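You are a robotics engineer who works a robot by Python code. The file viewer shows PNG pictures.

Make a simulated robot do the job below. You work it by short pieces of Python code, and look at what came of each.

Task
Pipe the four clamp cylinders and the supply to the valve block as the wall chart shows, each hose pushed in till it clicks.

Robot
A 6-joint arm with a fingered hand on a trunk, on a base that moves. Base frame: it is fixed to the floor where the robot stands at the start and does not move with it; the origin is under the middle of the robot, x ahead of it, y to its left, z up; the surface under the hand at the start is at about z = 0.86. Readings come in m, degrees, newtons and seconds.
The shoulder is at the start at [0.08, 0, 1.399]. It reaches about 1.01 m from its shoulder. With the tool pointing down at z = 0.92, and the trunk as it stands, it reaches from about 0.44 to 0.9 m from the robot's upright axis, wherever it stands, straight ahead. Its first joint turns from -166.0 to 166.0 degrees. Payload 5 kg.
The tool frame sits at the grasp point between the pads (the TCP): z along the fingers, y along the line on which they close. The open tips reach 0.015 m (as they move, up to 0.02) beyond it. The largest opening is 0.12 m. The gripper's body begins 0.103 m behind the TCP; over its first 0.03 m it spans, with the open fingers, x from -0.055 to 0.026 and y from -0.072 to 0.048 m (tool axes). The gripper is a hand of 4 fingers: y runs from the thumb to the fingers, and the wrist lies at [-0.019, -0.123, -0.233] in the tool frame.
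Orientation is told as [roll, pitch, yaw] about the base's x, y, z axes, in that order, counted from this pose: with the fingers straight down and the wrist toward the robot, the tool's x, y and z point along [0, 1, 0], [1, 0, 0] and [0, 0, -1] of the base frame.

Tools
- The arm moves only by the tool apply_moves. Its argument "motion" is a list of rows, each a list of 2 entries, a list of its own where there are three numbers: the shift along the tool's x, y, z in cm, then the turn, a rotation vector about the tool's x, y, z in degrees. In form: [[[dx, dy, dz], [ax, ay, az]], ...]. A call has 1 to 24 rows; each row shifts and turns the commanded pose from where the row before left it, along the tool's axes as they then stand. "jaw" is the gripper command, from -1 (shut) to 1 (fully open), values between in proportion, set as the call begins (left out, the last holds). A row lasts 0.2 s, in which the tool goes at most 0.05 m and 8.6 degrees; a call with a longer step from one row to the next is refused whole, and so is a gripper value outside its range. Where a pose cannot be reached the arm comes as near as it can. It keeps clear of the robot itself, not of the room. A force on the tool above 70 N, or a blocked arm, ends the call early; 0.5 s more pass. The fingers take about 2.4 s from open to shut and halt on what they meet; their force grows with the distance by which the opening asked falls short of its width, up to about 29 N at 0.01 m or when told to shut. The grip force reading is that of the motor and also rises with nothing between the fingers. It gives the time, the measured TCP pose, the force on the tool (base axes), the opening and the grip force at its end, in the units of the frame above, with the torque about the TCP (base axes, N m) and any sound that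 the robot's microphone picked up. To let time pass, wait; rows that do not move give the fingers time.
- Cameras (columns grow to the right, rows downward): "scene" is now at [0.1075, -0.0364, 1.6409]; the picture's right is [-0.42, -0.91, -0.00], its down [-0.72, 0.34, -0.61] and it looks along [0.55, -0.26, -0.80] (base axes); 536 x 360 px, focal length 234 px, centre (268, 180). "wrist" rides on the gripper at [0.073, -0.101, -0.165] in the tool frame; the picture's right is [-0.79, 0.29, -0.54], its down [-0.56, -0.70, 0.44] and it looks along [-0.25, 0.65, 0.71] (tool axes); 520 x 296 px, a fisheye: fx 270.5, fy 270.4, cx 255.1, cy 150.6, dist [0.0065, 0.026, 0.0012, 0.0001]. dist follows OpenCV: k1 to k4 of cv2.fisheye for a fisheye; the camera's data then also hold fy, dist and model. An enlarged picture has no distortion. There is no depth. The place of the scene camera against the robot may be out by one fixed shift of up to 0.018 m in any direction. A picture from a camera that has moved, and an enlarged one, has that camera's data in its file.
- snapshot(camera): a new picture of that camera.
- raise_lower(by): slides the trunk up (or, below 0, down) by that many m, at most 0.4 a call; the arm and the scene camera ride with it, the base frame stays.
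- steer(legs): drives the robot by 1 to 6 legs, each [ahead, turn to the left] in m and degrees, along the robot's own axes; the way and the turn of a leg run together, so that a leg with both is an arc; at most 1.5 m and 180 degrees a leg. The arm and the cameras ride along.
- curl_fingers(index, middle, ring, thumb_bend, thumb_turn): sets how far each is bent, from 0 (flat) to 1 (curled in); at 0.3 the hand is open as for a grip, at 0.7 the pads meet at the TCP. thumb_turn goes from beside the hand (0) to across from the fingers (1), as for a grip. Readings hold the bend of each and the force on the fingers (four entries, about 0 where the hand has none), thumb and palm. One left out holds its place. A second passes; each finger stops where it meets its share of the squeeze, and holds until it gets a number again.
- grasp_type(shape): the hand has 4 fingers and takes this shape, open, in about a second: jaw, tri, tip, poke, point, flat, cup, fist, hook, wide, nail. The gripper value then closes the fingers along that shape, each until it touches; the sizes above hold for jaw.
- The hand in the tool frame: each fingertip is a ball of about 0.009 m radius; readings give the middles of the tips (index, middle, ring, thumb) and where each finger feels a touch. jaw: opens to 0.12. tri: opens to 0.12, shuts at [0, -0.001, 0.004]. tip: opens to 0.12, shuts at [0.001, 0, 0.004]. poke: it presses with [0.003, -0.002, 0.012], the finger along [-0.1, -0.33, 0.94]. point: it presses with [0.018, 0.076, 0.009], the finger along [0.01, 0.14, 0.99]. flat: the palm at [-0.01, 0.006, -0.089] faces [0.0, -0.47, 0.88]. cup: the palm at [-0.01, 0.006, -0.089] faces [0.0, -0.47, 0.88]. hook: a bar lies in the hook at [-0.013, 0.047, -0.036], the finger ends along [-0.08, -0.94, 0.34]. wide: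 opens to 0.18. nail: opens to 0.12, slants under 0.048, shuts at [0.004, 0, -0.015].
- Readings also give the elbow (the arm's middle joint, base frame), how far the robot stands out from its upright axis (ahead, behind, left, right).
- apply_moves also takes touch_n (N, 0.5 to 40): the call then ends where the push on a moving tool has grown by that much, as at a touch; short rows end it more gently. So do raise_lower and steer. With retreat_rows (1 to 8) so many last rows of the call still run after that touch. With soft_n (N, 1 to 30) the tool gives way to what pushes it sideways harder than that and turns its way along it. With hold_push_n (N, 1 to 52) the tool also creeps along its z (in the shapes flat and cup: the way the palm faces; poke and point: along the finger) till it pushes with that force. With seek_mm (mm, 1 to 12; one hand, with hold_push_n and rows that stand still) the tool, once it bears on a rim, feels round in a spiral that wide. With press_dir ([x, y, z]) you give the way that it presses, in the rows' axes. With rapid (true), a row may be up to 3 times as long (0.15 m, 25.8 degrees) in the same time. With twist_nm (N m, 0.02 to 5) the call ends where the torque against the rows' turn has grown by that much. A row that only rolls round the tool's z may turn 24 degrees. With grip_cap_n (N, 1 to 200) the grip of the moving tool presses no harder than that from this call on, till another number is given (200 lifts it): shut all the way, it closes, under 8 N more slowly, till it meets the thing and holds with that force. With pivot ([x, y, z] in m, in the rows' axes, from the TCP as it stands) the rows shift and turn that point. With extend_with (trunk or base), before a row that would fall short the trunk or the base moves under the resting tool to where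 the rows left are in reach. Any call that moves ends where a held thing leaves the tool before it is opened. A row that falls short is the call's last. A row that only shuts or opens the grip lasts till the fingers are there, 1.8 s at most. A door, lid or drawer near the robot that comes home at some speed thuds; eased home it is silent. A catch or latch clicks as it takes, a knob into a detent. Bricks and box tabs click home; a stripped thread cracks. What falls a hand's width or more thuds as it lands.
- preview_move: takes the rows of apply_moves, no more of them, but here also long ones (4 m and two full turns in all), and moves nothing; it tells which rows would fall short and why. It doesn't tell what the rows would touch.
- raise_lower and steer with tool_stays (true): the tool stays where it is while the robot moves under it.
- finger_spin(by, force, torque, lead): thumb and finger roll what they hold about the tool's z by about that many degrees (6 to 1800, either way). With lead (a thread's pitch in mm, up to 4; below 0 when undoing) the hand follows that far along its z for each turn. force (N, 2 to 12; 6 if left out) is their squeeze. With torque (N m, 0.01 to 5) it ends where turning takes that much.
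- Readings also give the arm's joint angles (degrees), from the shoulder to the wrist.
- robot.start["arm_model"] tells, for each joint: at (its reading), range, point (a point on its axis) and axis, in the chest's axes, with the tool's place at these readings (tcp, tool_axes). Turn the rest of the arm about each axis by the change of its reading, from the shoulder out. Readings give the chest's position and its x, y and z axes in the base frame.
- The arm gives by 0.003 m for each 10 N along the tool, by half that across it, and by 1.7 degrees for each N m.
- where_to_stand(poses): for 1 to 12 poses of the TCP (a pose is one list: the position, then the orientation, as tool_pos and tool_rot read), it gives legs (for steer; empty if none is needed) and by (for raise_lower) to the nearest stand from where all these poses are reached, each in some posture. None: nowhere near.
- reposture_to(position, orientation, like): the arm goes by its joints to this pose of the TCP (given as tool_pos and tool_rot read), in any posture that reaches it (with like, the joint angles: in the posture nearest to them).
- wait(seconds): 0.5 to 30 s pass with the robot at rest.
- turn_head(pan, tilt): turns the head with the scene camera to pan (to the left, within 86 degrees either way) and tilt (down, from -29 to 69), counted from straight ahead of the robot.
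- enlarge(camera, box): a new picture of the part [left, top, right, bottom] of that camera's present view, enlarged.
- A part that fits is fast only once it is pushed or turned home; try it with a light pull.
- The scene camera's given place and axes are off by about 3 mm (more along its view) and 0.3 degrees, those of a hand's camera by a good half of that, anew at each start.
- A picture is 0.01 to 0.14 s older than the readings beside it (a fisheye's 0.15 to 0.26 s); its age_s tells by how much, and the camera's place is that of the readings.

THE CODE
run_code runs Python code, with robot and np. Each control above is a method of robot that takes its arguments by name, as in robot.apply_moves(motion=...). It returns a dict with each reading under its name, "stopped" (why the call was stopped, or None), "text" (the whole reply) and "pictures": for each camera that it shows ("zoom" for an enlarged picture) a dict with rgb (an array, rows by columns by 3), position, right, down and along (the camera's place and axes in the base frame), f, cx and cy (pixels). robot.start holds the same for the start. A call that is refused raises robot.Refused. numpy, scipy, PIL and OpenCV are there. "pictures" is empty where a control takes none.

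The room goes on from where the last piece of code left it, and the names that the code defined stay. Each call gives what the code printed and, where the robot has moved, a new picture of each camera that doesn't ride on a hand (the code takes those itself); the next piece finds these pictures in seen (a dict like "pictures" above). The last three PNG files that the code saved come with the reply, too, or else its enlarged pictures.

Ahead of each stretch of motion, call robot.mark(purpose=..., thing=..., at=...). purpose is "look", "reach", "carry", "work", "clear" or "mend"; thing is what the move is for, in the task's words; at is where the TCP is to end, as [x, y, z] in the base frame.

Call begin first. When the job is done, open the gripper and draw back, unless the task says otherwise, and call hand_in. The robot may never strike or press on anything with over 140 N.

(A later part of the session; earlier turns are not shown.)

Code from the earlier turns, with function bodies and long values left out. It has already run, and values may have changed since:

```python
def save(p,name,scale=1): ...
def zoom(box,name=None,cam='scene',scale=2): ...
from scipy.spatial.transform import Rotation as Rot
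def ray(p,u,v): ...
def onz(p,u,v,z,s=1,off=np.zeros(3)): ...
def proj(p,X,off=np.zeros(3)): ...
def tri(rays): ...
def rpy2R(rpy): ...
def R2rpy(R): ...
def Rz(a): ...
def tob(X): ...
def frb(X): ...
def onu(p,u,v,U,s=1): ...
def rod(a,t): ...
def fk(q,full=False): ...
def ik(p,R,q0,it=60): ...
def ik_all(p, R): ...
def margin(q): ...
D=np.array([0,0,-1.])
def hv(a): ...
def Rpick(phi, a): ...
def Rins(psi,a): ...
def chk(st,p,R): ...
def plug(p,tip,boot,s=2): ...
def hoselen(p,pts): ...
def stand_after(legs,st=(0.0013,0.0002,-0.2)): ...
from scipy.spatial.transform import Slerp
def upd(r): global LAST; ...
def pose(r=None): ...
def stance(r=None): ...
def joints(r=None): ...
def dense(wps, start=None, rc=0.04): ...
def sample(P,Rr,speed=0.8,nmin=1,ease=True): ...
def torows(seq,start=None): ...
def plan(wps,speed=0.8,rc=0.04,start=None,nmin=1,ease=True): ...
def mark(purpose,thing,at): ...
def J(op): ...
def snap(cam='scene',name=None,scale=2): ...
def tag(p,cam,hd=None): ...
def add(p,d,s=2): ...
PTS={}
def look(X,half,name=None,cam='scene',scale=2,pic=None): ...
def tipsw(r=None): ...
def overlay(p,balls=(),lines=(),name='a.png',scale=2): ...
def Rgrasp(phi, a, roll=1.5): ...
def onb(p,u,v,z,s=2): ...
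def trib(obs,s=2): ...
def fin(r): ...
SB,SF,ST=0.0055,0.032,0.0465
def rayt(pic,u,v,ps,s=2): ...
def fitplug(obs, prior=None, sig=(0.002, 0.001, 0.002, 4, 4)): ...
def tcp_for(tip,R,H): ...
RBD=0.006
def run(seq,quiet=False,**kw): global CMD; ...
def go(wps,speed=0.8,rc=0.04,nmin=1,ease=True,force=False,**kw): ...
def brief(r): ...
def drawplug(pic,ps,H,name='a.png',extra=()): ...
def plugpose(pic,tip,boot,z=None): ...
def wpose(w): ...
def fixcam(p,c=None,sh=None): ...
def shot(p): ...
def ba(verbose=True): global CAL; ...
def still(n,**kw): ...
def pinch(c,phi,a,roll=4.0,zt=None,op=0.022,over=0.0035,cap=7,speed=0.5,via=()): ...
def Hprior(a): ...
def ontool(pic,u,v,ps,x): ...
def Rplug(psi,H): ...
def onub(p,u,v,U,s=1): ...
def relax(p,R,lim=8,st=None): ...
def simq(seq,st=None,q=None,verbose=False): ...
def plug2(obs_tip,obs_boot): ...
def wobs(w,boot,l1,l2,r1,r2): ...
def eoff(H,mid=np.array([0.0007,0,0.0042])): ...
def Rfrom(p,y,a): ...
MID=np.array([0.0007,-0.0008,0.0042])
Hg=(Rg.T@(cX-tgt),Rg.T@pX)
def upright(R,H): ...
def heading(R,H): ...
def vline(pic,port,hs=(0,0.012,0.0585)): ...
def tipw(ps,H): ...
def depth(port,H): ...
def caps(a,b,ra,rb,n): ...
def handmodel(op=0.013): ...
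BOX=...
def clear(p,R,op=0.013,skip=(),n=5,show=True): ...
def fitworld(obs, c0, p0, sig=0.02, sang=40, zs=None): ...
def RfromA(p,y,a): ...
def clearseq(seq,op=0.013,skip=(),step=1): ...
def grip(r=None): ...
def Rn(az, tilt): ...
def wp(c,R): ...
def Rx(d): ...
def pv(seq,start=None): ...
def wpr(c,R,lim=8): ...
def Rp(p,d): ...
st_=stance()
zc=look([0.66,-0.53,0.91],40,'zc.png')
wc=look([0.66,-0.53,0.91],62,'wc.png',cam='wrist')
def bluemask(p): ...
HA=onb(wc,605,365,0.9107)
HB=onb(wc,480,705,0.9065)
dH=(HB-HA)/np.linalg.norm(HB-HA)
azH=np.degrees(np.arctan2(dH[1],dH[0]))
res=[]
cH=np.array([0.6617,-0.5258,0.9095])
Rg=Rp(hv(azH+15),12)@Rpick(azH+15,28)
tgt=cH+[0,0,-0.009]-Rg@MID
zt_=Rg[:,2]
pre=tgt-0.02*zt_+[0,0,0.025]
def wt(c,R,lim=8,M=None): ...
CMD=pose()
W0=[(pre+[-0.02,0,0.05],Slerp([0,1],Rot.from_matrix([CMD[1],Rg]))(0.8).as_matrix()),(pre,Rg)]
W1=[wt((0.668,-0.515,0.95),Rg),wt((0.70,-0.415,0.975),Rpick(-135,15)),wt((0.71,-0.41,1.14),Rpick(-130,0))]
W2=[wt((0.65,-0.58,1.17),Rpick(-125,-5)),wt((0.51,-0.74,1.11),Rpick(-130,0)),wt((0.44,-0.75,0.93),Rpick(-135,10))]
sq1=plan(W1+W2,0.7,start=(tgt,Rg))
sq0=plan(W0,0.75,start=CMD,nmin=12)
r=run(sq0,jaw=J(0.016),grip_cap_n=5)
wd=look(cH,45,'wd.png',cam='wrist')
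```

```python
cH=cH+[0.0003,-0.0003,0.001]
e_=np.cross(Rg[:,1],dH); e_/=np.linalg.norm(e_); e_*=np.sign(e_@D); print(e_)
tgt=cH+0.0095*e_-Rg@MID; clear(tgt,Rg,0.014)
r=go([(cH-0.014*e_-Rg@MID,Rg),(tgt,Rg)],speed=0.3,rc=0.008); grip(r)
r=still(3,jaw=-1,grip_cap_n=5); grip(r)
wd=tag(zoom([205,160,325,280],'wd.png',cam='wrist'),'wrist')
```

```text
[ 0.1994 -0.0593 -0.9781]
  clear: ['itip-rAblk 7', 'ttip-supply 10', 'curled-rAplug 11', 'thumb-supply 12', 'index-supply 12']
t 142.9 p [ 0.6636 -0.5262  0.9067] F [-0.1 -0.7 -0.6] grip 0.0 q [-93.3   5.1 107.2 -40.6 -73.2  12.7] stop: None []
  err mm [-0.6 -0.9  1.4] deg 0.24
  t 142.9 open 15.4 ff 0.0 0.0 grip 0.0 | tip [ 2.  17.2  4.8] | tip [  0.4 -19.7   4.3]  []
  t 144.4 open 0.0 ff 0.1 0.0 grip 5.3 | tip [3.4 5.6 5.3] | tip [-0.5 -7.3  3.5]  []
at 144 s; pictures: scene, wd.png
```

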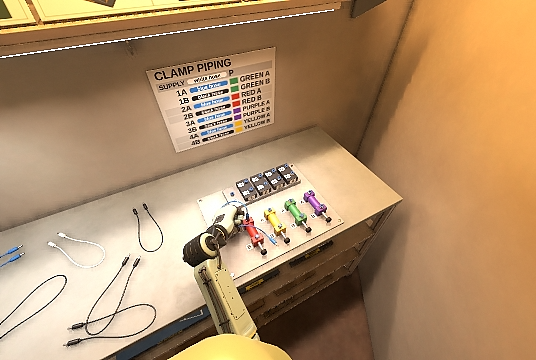

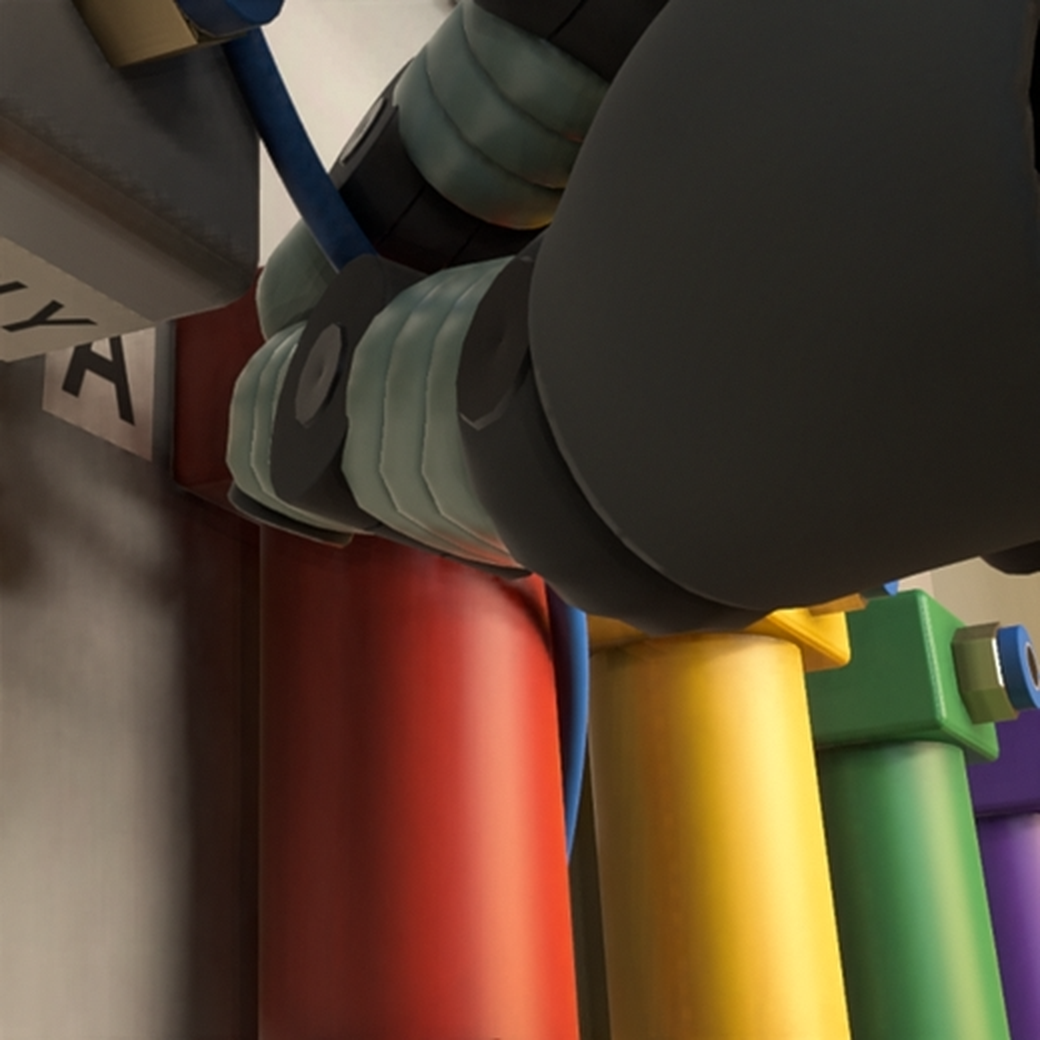

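```python
mark('mend','blue hose hooked on the supply knob',[0.70,-0.41,1.0])
W1=[wt((0.667,-0.52,0.945),Rg),wt((0.69,-0.42,0.965),Rpick(-130,15)),wt((0.705,-0.405,1.0),Rpick(-130,10))]
r=go(W1,speed=0.55); grip(r)
ze=look([0.68,-0.50,0.94],55,'ze.png'); w7=snap('wrist','w7.png')
```

```text
t 146.8 p [ 0.7049 -0.4035  1.0049] F [-0.7  0.  -0.5] grip 4.9 q [-101.4   26.2  103.6  -35.5 -107.3   30.1] stop: None []
  err mm [-0.7  2.   0.6] deg 0.16
  t 146.8 open 0.0 ff 0.0 0.1 grip 4.9 | tip [2.1 5.3 5.7] | tip [-0.5 -7.3  3.5]  []
at 147 s; pictures: scene, ze.png, w7.png
```

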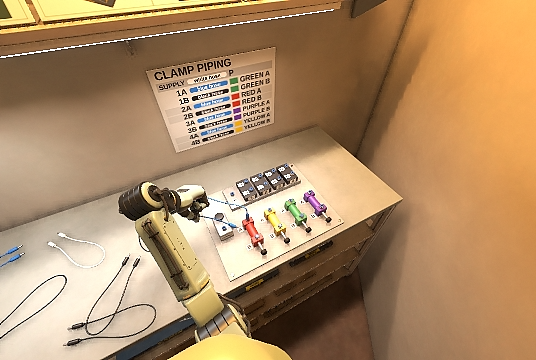

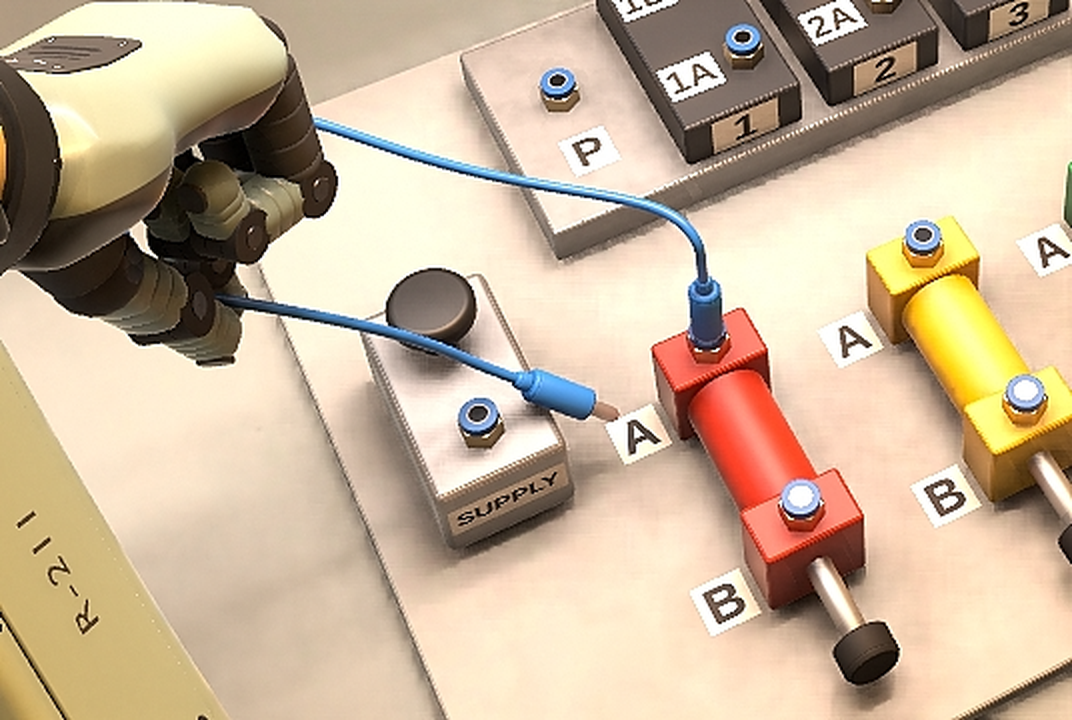

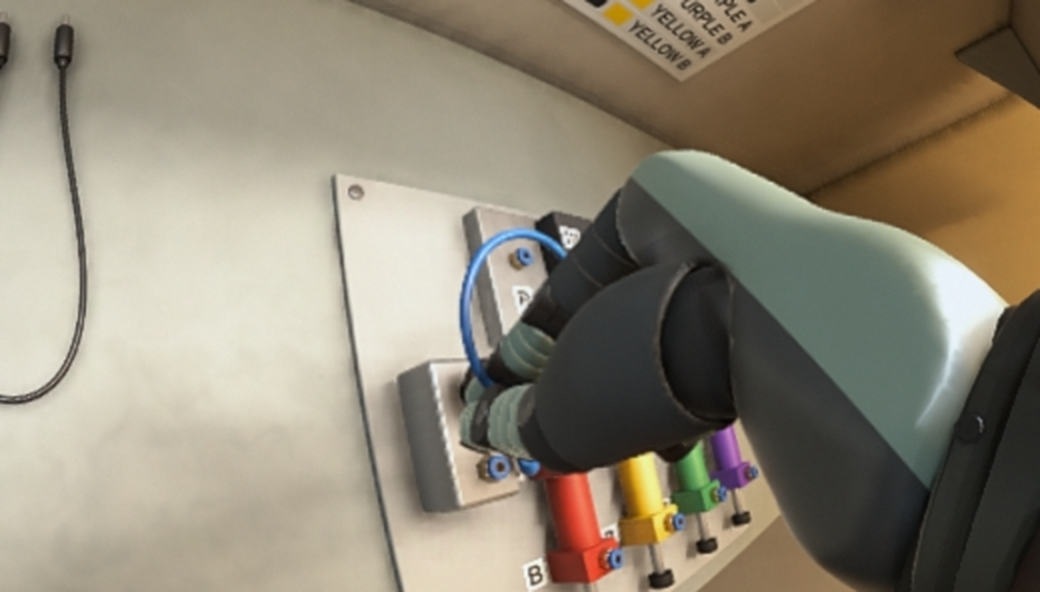

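```python
W2=[wt((0.705,-0.42,1.13),Rpick(-128,0)),wt((0.65,-0.58,1.17),Rpick(-125,-5)),wt((0.51,-0.71,1.11),Rpick(-135,0)),wt((0.46,-0.72,0.99),Rpick(-140,5))]
sq1=plan(W2,0.6,start=CMD); print(simq(sq1)); clearseq(sq1,0.0)
mark('carry','free plug of the blue hose',[0.45,-0.72,0.89])
r=run(sq1); grip(r)
ze=look([0.55,-0.66,0.92],65,'ze.png'); w7=snap('wrist','w7.png')
```

```text
{'n': 23, 'margin': 4.4, 'err': 0.0, 'step': 4.9, 'elbowz': 1.128, 'wristz': 1.352, 'wall': 0.487, 'q': array([ -48.7,    5.7,  133.5,   -9.4, -102.7,    1.9])}
  min clearance 81 mm itip-knob at row 0 of 23
t 151.9 p [ 0.4602 -0.7206  0.9944] F [-0.2 -1.7  0.2] grip 4.8 q [ -48.6    5.5  133.6   -9.3 -102.6    1.8] stop: None []
  err mm [-0.   0.2  0.2] deg 0.07
  t 151.9 open 0.0 ff 0.0 0.0 grip 4.8 | tip [2.1 5.3 5.7] | tip [-0.5 -7.3  3.5]  []
at 152 s; pictures: scene, ze.png, w7.png
```

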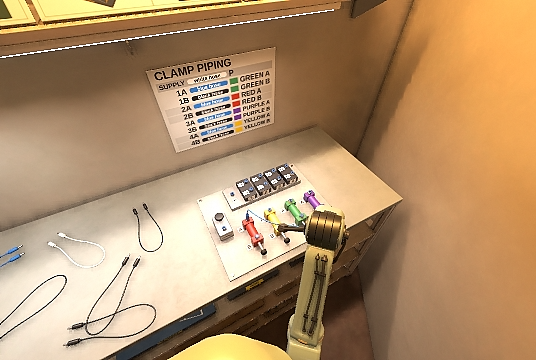

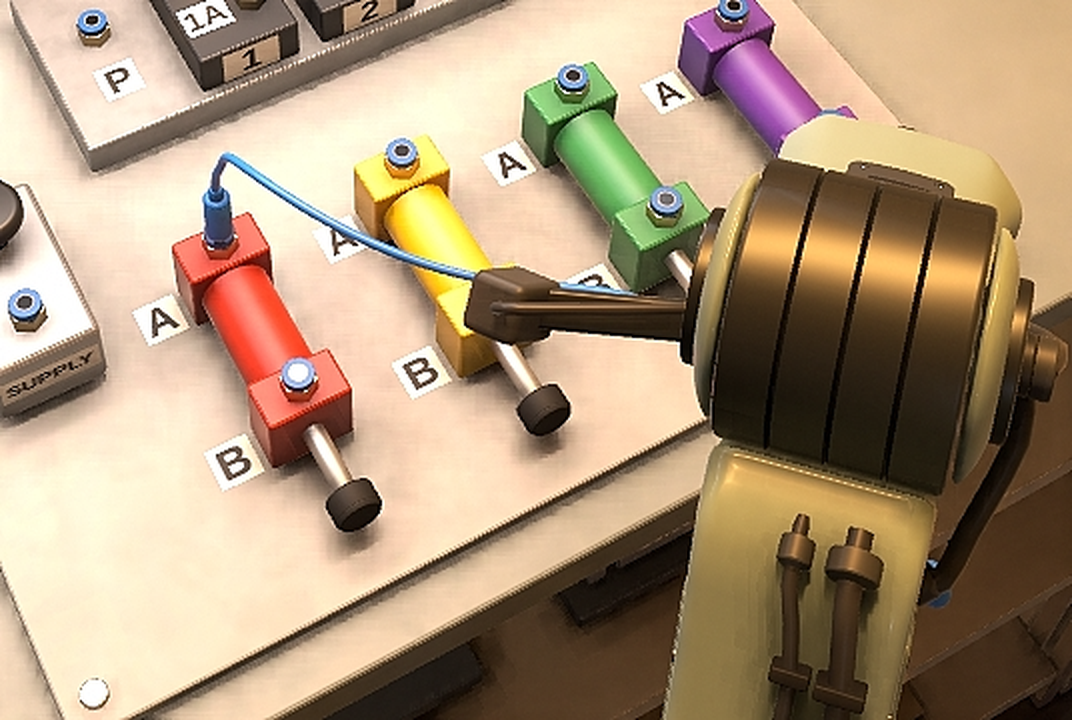

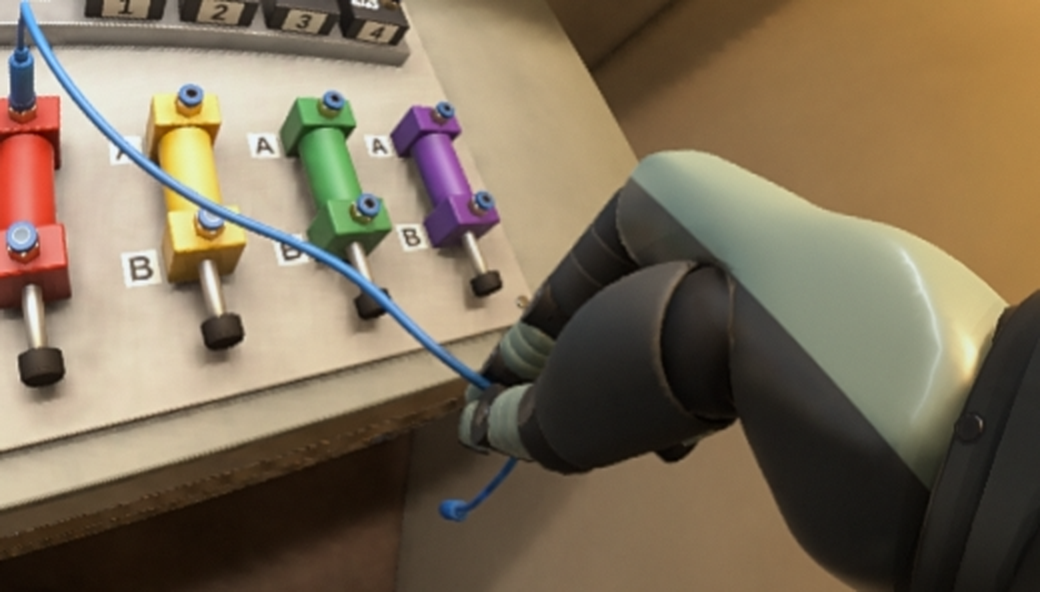

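```python
Rr_=Rpick(-140,0)
sq1=plan([wt((0.452,-0.712,0.872),Rr_)],0.55,start=CMD); print(simq(sq1)); clearseq(sq1,0.024)
r=run(sq1); grip(r)
we0=snap('wrist','we0.png')
mark('clear','blue hose',[0.44,-0.71,0.91])
pa,Ra=CMD
r=run([(pa,Ra)]*2+plan([(pa+[-0.004,0,0.035],Ra)],0.25,start=CMD),jaw=J(0.024)); grip(r)
we1=snap('wrist','we1.png')
```

```text
{'n': 7, 'margin': 13.9, 'err': 0.0, 'step': 4.3, 'elbowz': 9.0, 'wristz': 1.22, 'wall': 0.47, 'q': array([-45.2,  -5.9, 123. ,  -3.1, -80.2,   4.6])}
  min clearance 18 mm itip-table at row 6 of 7
t 154.8 p [ 0.4514 -0.7134  0.8767] F [ 0.6 -0.1  0. ] grip 5.2 q [-45.4  -6.2 123.1  -3.4 -80.1   4.5] stop: None []
  err mm [-0.6 -0.3  0.5] deg 0.36
  t 154.8 open 0.0 ff 0.0 0.0 grip 5.2 | tip [2.1 5.3 5.7] | tip [-0.5 -7.3  3.5]  []
t 157.2 p [ 0.4466 -0.7128  0.9113] F [ 0.5  0.1 -0.4] grip 0.1 q [-44.5  -4.3 127.7  -2.4 -86.6   3.6] stop: None []
  err mm [-1.3  0.3  0.1] deg 0.28
  t 157.2 open 25.7 ff 0.0 0.0 grip 0.1 | tip [ 0.6 21.3  4.3] | tip [  0.1 -23.    3.9]  []
at 157 s; pictures: scene, we0.png, we1.png
```

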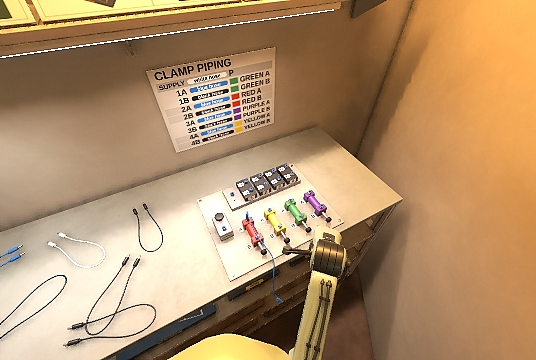

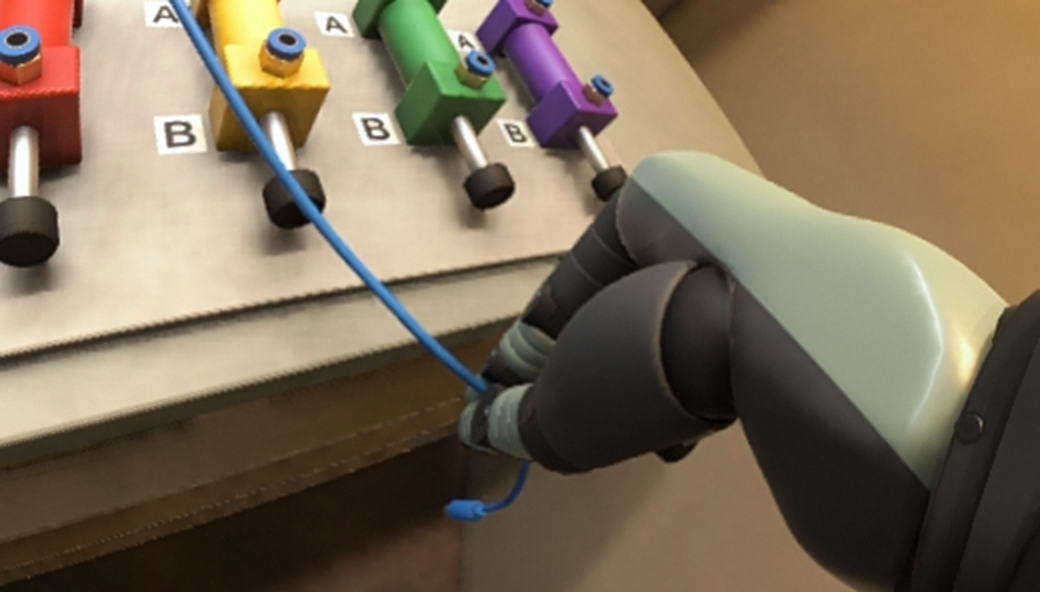

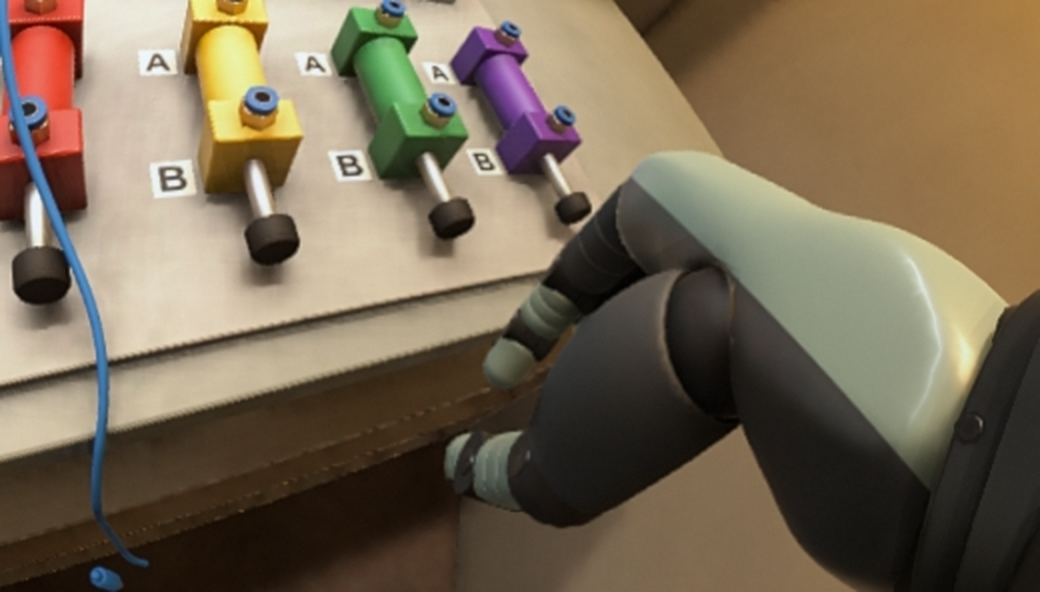

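```python
zf=tag(zoom([260,270,305,312],'zf.png'),'scene')
wf=tag(zoom([20,246,90,296],'wf.png',cam='wrist'),'wrist')
zg=look([0.52,-0.59,0.82],75,'zg.png')
```

```text
at 160 s; pictures: zf.png, wf.png, zg.png
```

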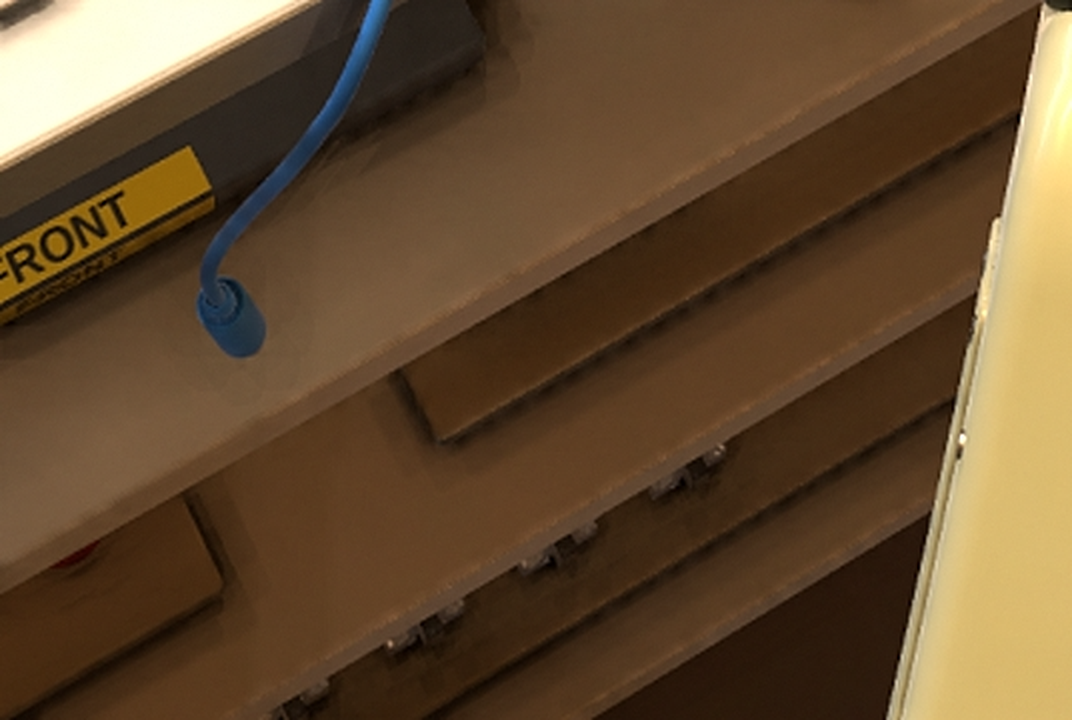

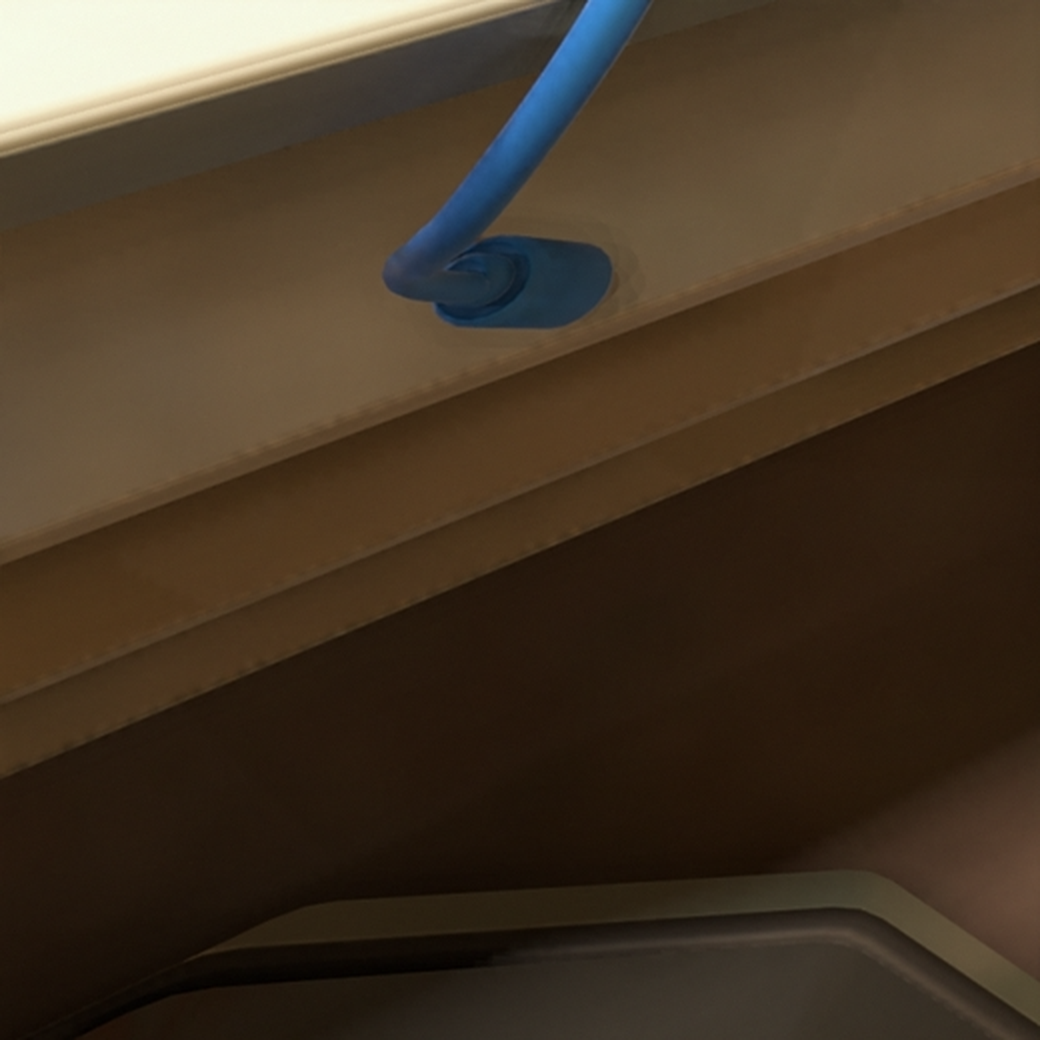

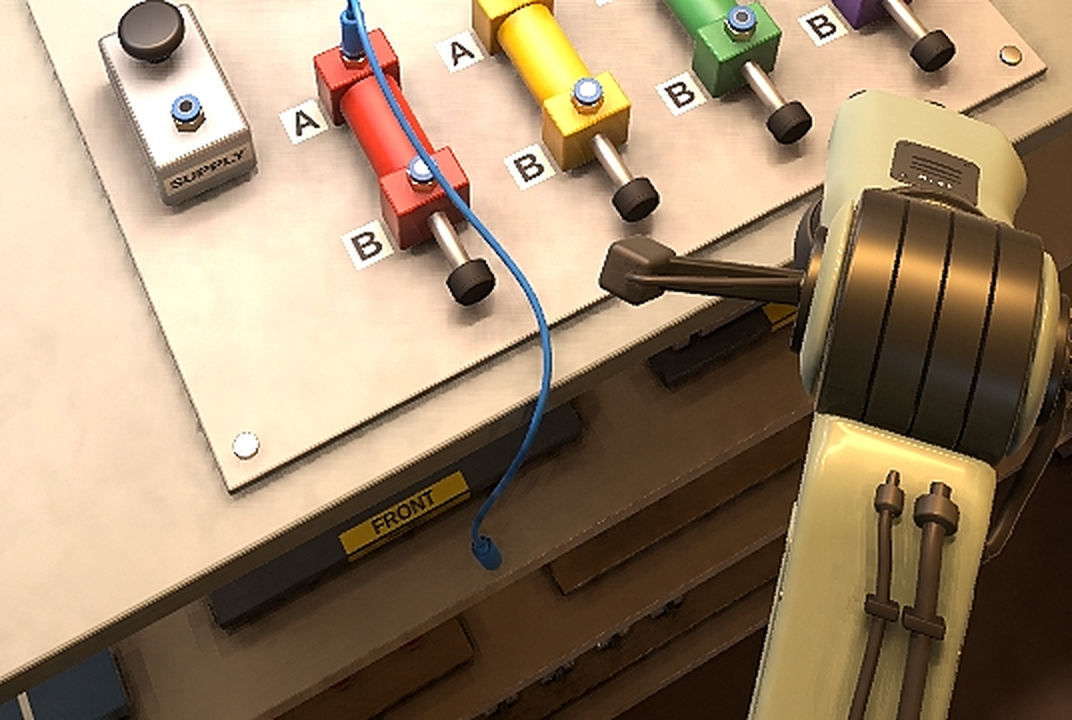

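```python
obs=[(zf,'pt',219,297,0.0),(zf,'pt',241,334,SF),(zf,'sil',197,310,RBD),(zf,'sil',216,345,RBD),(zf,'sil',249,291,RBD),(zf,'sil',264,322,RBD),
(wf,'pt',475,276,0.0),(wf,'pt',566,283,SF),(wf,'sil',515,237,RBD),(wf,'sil',580,243,RBD),(wf,'sil',465,327,RBD),(wf,'sil',550,328,RBD)]
cY,pY=fitworld(obs,np.array([0.45,-0.56,0.70]),D,sig=0.1)
# shelf edge: lines along v seen in both views
def edge_uz(o1,o2):
    M=[];b=[]
    for pic,u,v in (o1,o2):
        o,d=ray(fixcam(pic),u/2,v/2); o=tob(o); d=tob(d); n=np.array([-d[2],d[0]]); M.append(n); b.append(n@o[[0,2]])
    return np.linalg.solve(M,b)
print('shelf edge',edge_uz((zf,400,345),(wf,620,322)),edge_uz((zf,100,510),(wf,200,470)))
print('table edge',edge_uz((zf,150,88),(wf,200,100)))
print(wf['position'],tob(wf['position']),tob(zf['position']))
```

```text
C [ 0.4984 -0.5454  0.6668] p [-0.0175 -0.1707 -0.9852] az -95.9 el -80.1 sd mm [0.9 0.6 3.5] deg [0.4 0.4] maxres 1.6
shelf edge [0.497  0.5868] [0.4984 0.5866]
table edge [0.493  0.8475]
[ 0.1742 -0.7145  1.0771] [ 0.4372 -0.5914  1.0771] [ 0.2153 -0.4014  1.6497]
at 160 s; pictures: none, as the robot has not moved
```

```python
BOX['table']=(0.49,1.11,-1.2,0.59,0.825,0.8605); BOX['rack']=(0.495,1.11,-1.2,0.59,0.0,0.59)
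st_=stance()
for hd in (-15,0,15,30,45):
  for a_ in (48,56):
    R_=Rfrom(pY,hv(hd-90),a_); p_=cY-R_@MID
    cl=clear(p_,R_,0.024,show=False); so=[q for q in chk(st_,p_,R_) if q[4]<0]
    t=robot.preview_move(motion=torows([(p_,R_)],CMD))['text'].split('\n')[0][:150]
    print(hd,a_,'%.0f %s-%s'%(cl[0]*1000,cl[1],cl[2]),np.round(so[0]) if so else None,t)
```

```text
-15 48 5 cam-table [-103.  -12.   75.  -69.  -69.  161.] every row is in reach
-15 56 -16 cam-table [-101.  -11.   78.  -61.  -72.  149.] every row is in reach
0 48 35 cam-table [-93. -18.  81. -73. -49. 150.] every row is in reach
0 56 9 cam-table [-94. -17.  84. -63. -55. 135.] every row is in reach
15 48 60 cam-table [-77. -22.  85. -72. -23. 130.] every row is in reach
15 56 35 cam-table [-82. -21.  88. -58. -34. 114.] every row is in reach
30 48 56 palm-table [-59. -21.  87.  28. -11.  14.] would fall short: row 1 (row 1: the arm would meet the robot's body; short by 0.144 m and 18.0 degrees; another posture of the arm reaches the last po
30 56 46 palm-table [-67. -21.  90. -19. -18.  59.] every row is in reach
45 48 49 palm-table [-47. -18.  86.  55. -32. -27.] would fall short: row 1 (row 1: the arm would meet the robot's body; short by 0.088 m and 11.0 degrees; another posture of the arm reaches the last po
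45 56 39 palm-table [-55. -19.  90.  33. -27.  -7.] every row is in reach
at 160 s; pictures: scene
```

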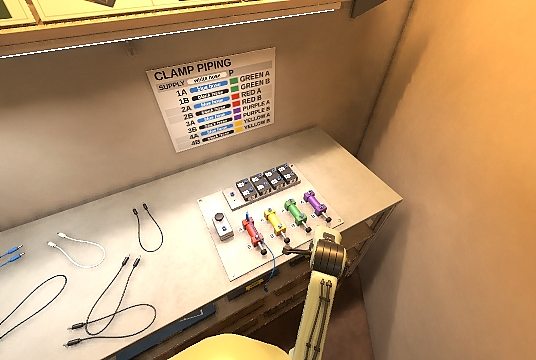

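```python
wg=snap('wrist','wg.png'); tag(wg,'wrist')
def rayb(pic,u,v):
    o,d=ray(fixcam(pic),u/2,v/2); return tob(o),tob(d)
def trace(p1,pts1,p2,pts2):
    P2=np.array(pts2,float); s=np.r_[0,np.cumsum(np.linalg.norm(np.diff(P2,axis=0),axis=1))]; t=np.linspace(0,s[-1],300)
    R2=[rayb(p2,np.interp(x,s,P2[:,0]),np.interp(x,s,P2[:,1])) for x in t]; out=[]
    for uv in pts1:
        o,d=rayb(p1,*uv); best=None
        for o2,d2 in R2:
            n=np.cross(d,d2); dist=abs((o2-o)@n)/np.linalg.norm(n); k=np.cross(o2-o,d2)@n/(n@n)
            if best is None or dist<best[0]: best=(dist,o+k*d)
        print(uv,best[1],'%.1f'%(best[0]*1000)); out.append(best[1])
    return np.array(out)
wh=look([0.49,-0.57,0.80],45,'wh.png',cam='wrist')
zg=look([0.49,-0.57,0.80],45,'zg.png')
```

```text
at 160 s; pictures: wg.png, wh.png, zg.png
```

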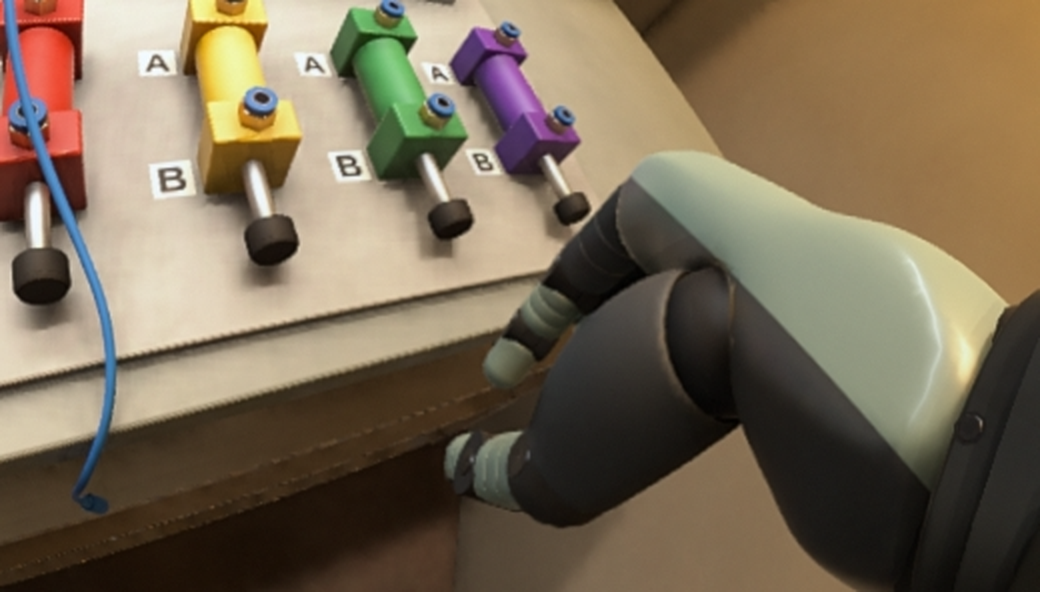

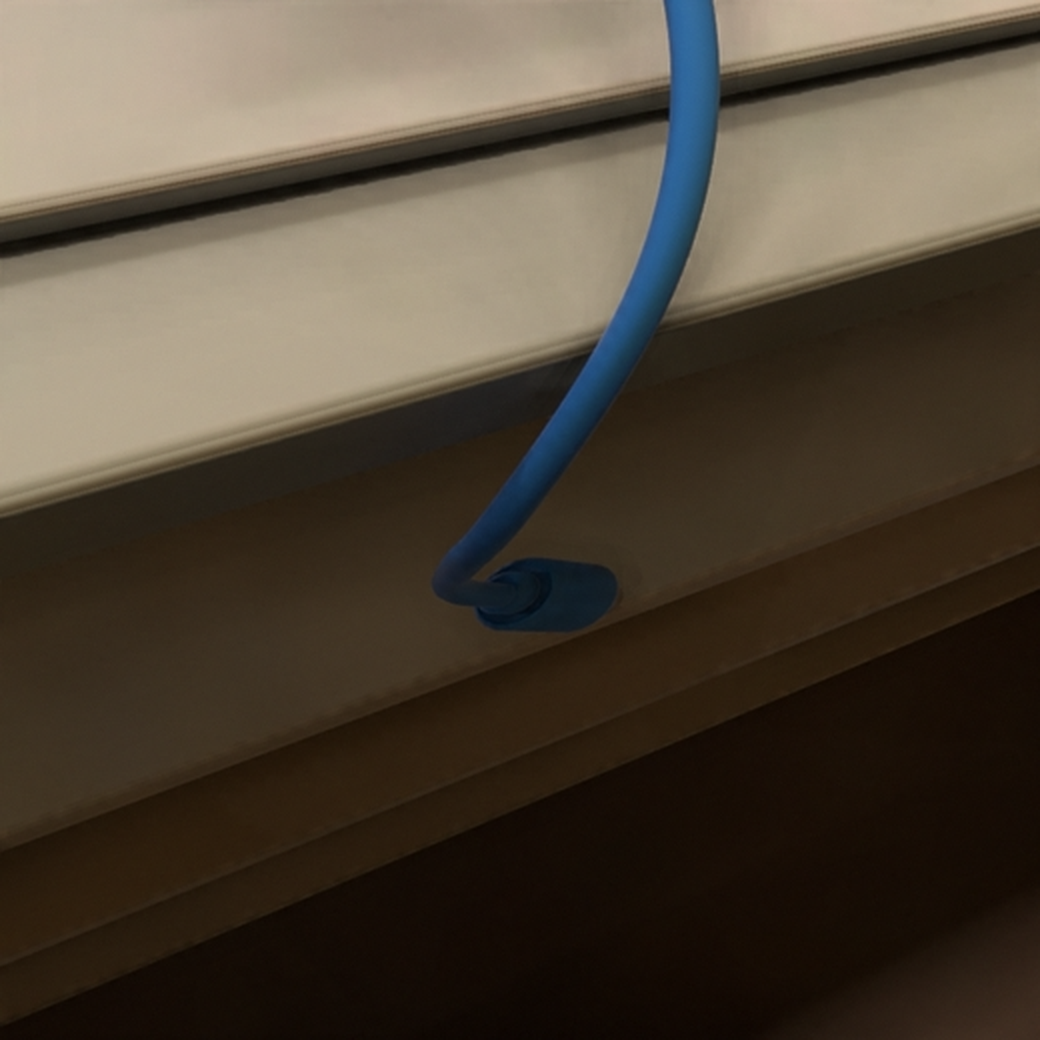

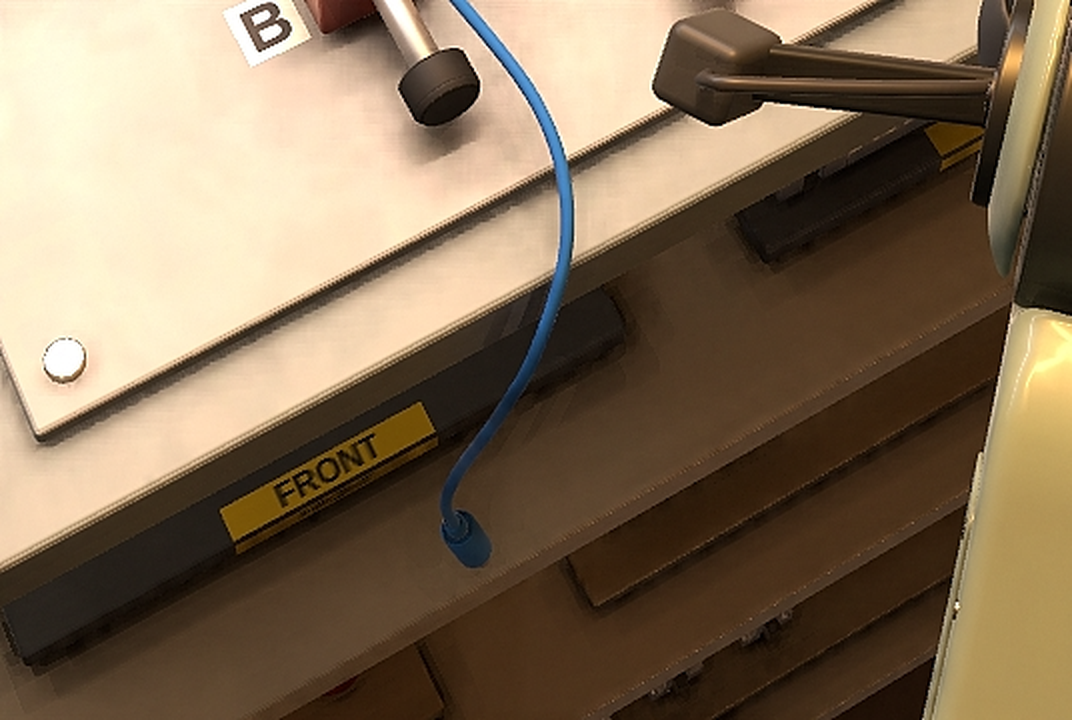

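```python
HP=trace(zg,[(545,120),(566,210),(556,300),(525,380),(480,440),(450,490)],wh,[(688,0),(695,100),(675,230),(630,340),(570,430),(510,510),(460,560),(445,585),(470,595),(510,590)])
Rg=Rfrom(pY,hv(15-90),56); tgt=cY-Rg@MID
print(np.round((HP-tgt)@Rg,3))
e_=Rg@np.cross([0,1,0],Hg[1]); print(e_)
pre=tgt-0.028*e_+[0,0,0.012]
mid=(np.array([0.43,-0.63,0.80]),Slerp([0,1],Rot.from_matrix([CMD[1],Rg]))(0.6).as_matrix())
sq0=plan([mid,(pre,Rg)],0.75,start=CMD); print(simq(sq0,verbose=True)); clearseq(sq0,0.026); pv(sq0)
def hoseclear(seq,P,op=0.024):
    P=np.array(P); Q=np.concatenate([np.linspace(a,b,8) for a,b in zip(P,P[1:])]); S,N=handmodel(op); best=(9,)
    for i,(p,R) in enumerate(seq):
        X=S[:,:3]@R.T+p; d=np.linalg.norm(X[:,None]-Q[None],axis=2)-S[:,3:4]-0.002; k=np.unravel_index(d.argmin(),d.shape)
        if d.min()<best[0]: best=(d.min(),i,N[k[0]],Q[k[1]])
    print('  hose clearance %.0f mm row %d %s at %s'%(best[0]*1000,*best[1:]))
hoseclear(sq0,list(HP)+[cY]); hoseclear([(tgt,Rg)],list(HP))
```

```text
(545, 120) [ 0.5202 -0.5889  0.8867] 2.7
(566, 210) [ 0.4984 -0.5838  0.8748] 0.1
(556, 300) [ 0.4815 -0.5713  0.8618] 0.0
(525, 380) [ 0.4744 -0.5576  0.8355] 0.1
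(480, 440) [ 0.4855 -0.5486  0.7718] 0.0
(450, 490) [ 0.4936 -0.5419  0.716 ] 0.1
[[ 0.115  0.082 -0.172]
 [ 0.093  0.069 -0.173]
 [ 0.076  0.051 -0.171]
 [ 0.062  0.031 -0.152]
 [ 0.042  0.016 -0.092]
 [ 0.022  0.002 -0.04 ]]
[ 0.9641  0.2641 -0.0275]
[ 0.446 -0.706  0.902] [-45.  -6. 128.  -2. -84.   6.] 0.0
[ 0.443 -0.688  0.878] [-45. -12. 127.  -2. -76.  11.] 0.0
[ 0.438 -0.668  0.851] [-46. -17. 126.  -2. -66.  17.] 0.0
[ 0.434 -0.647  0.823] [-48. -22. 123.  -3. -56.  23.] 0.0
[ 0.434 -0.627  0.795] [-51. -26. 119.  -6. -46.  33.] 0.0
[ 0.441 -0.608  0.767] [-57. -27. 114. -13. -38.  46.] 0.0
[ 0.45  -0.59   0.739] [-63. -27. 108. -25. -33.  64.] 0.0
[ 0.46  -0.572  0.711] [-70. -26. 101. -40. -31.  86.] 0.0
[ 0.467 -0.558  0.69 ] [-76. -25.  95. -52. -31. 104.] 0.0
[ 0.469 -0.554  0.683] [-78. -25.  93. -56. -32. 110.] 0.0
{'n': 10, 'margin': 19.3, 'err': 0.0, 'step': 22.3, 'elbowz': 9.0, 'wristz': 1.132, 'wall': 0.471, 'q': array([-77.9, -24.6,  93.3, -55.8, -31.7, 109.7])}
  min clearance 28 mm itip-table at row 1 of 10
  preview: would fall short: row 4, 5, 6, 7, 8, 9, 10 (row 4: the arm would meet the robot's body; short by 0.025 m and 4.0 degrees; another posture of the arm reaches the last pose; with extend_with the robot looks for a place from which the rows are in reach)
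fingertips at the last pose, as now bent (base frame): [[0.218, -0.714, 0.683], [0.181, -0.677, 0.724], [0.159, -0.67, 0.721], [0.223, -0.67, 0.676]]
  hose clearance 22 mm row 9 ttip at [ 0.497  -0.5444  0.6809]
  hose clearance 13 mm row 0 index at [ 0.4867 -0.5477  0.7639]
at 160 s; pictures: scene
```

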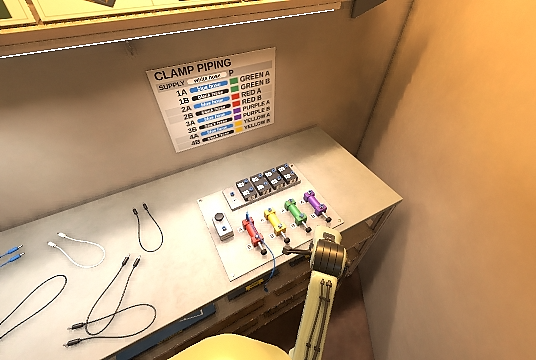

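```python
st2=(st_[0],st_[1]+0.15,st_[2],st_[3]); start=(CMD[0]+[0,0.15,0],CMD[1])
hoseclear([(CMD[0]+[0,x,0],CMD[1]) for x in np.linspace(0,0.15,16)],[[0.59,-0.575,0.93],[0.555,-0.585,0.91]]+list(HP))
mid=(np.array([0.425,-0.565,0.82]),Slerp([0,1],Rot.from_matrix([CMD[1],Rg]))(0.55).as_matrix())
sq0=plan([mid,(pre,Rg)],0.75,start=start); print(simq(sq0,st=st2,verbose=True)); clearseq(sq0,0.026); hoseclear(sq0,list(HP)+[cY])
pv([(p-[0,0.15,0],R) for p,R in sq0])
```

```text
hose clearance 35 mm row 15 itip at [ 0.4887 -0.5767  0.8674]
[ 0.446 -0.563  0.902] [-44.  -6. 127.  -2. -83.   5.] 0.0
[ 0.44  -0.564  0.879] [-41.  -9. 125.   1. -76.   7.] 0.0
[ 0.433 -0.564  0.852] [-38. -13. 122.   4. -66.   9.] 0.0
[ 0.43  -0.564  0.822] [-36. -16. 118.   8. -56.  11.] 0.0
[ 0.436 -0.562  0.786] [-36. -17. 111.  10. -46.  14.] 0.0
[ 0.447 -0.559  0.752] [-38. -17. 104.  10. -37.  17.] 0.0
[ 0.458 -0.557  0.717] [-40. -16.  96.  10. -28.  21.] 0.0
[ 0.466 -0.555  0.692] [-41. -15.  89.  10. -21.  25.] 0.0
[ 0.469 -0.554  0.683] [-42. -14.  86.  10. -18.  26.] 0.0
{'n': 9, 'margin': 19.9, 'err': 0.0, 'step': 10.2, 'elbowz': 9.0, 'wristz': 1.132, 'wall': 0.567, 'q': array([-41.6, -14.3,  86.4,  10.3, -18.1,  25.9])}
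  min clearance 31 mm itip-table at row 1 of 9
  hose clearance 22 mm row 8 ttip at [ 0.497  -0.5444  0.6809]
  preview: would fall short: row 5, 6, 7, 8, 9 (row 5: the arm would meet the robot's body; short by 0.005 m and 1.0 degrees; another posture of the arm reaches the last pose; with extend_with the robot looks for a place from which the rows are in reach)
fingertips at the last pose, as now bent (base frame): [[0.161, -0.852, 0.683], [0.124, -0.815, 0.724], [0.101, -0.808, 0.721], [0.165, -0.809, 0.677]]
at 160 s; pictures: scene
```

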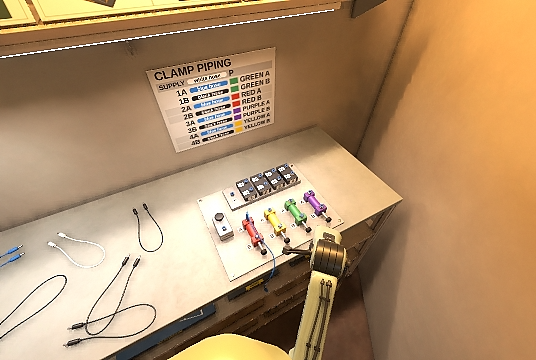

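```python
for bk in (0.20,0.24):
    st2=(st_[0],st_[1]+bk,st_[2],st_[3]); start=(CMD[0]+[0,bk,0],CMD[1])
    hoseclear([(CMD[0]+[0,x,0],CMD[1]) for x in np.linspace(0,bk,16)],[[0.59,-0.575,0.93],[0.555,-0.585,0.91]]+list(HP))
    mid=(np.array([0.425,-0.54,0.82]),Slerp([0,1],Rot.from_matrix([CMD[1],Rg]))(0.55).as_matrix())
    sq0=plan([mid,(pre,Rg)],0.75,start=start); print(simq(sq0,st=st2,verbose=False)); clearseq(sq0,0.026); hoseclear(sq0,list(HP)+[cY])
    pv([(p-[0,bk,0],R) for p,R in sq0])
```

```text
hose clearance 35 mm row 11 itip at [ 0.4887 -0.5767  0.8674]
{'n': 9, 'margin': 20.2, 'err': 0.0, 'step': 9.6, 'elbowz': 9.0, 'wristz': 1.132, 'wall': 0.586, 'q': array([-35. ,  -9. ,  81.8,  24.8, -20.7,   8.4])}
  min clearance 31 mm itip-table at row 1 of 9
  hose clearance 22 mm row 8 ttip at [ 0.497  -0.5444  0.6809]
  preview: every row is in reach
fingertips at the last pose, as now bent (base frame): [[0.141, -0.898, 0.683], [0.104, -0.861, 0.724], [0.081, -0.855, 0.721], [0.145, -0.855, 0.677]]
  hose clearance 35 mm row 10 itip at [ 0.4863 -0.5749  0.8655]
{'n': 9, 'margin': 20.6, 'err': 0.0, 'step': 9.1, 'elbowz': 9.0, 'wristz': 1.132, 'wall': 0.586, 'q': array([-30.9,  -4.4,  77.3,  32.1, -22.7,  -0.7])}
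  min clearance 31 mm itip-table at row 1 of 9
  hose clearance 22 mm row 8 ttip at [ 0.497  -0.5444  0.6809]
  preview: every row is in reach
fingertips at the last pose, as now bent (base frame): [[0.126, -0.935, 0.683], [0.088, -0.898, 0.724], [0.066, -0.892, 0.721], [0.13, -0.892, 0.677]]
at 160 s; pictures: scene
```

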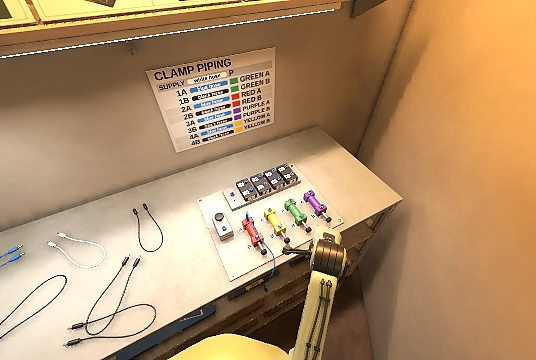

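```python
def drive(d,turn=0,**kw):
    global CMD
    r=upd(robot.steer(legs=[[float(d),float(turn)]],**kw)); CMD=pose(); print('  stance',np.round(stance(),3),r['stopped'],'t',r['time_s']); return r
mark('reach','free plug of the blue hose',tgt)
r=drive(-0.21)
sq0=plan([mid,(pre,Rg)],0.75,start=CMD); print(simq(sq0)); clearseq(sq0,0.026); hoseclear(sq0,list(HP)+[cY])
r=run(sq0)
wi=look(cY,42,'wi.png',cam='wrist'); drawplug(wi,(np.zeros(3),np.eye(3)),(cY,pY),'wio.png')
```

```text
stance [  0.135  -0.119 -90.085   1.399] None t 162.3
{'n': 9, 'margin': 20.4, 'err': 0.0, 'step': 9.5, 'elbowz': 9.0, 'wristz': 1.132, 'wall': 0.586, 'q': array([-33.7,  -8. ,  80.5,  27.5, -21. ,   5.1])}
  min clearance 32 mm itip-table at row 1 of 9
  hose clearance 22 mm row 8 ttip at [ 0.497  -0.5444  0.6809]
t 164.5 p [ 0.4718 -0.5544  0.6854] F [ 0.  -0.5  0.9] grip 0.1 q [-34.   -7.7  80.8  26.5 -21.4   6.2] stop: None []
  err mm [ 2.9 -0.6  2.5] deg 0.10
at 164 s; pictures: scene, wi.png, wio.png
```

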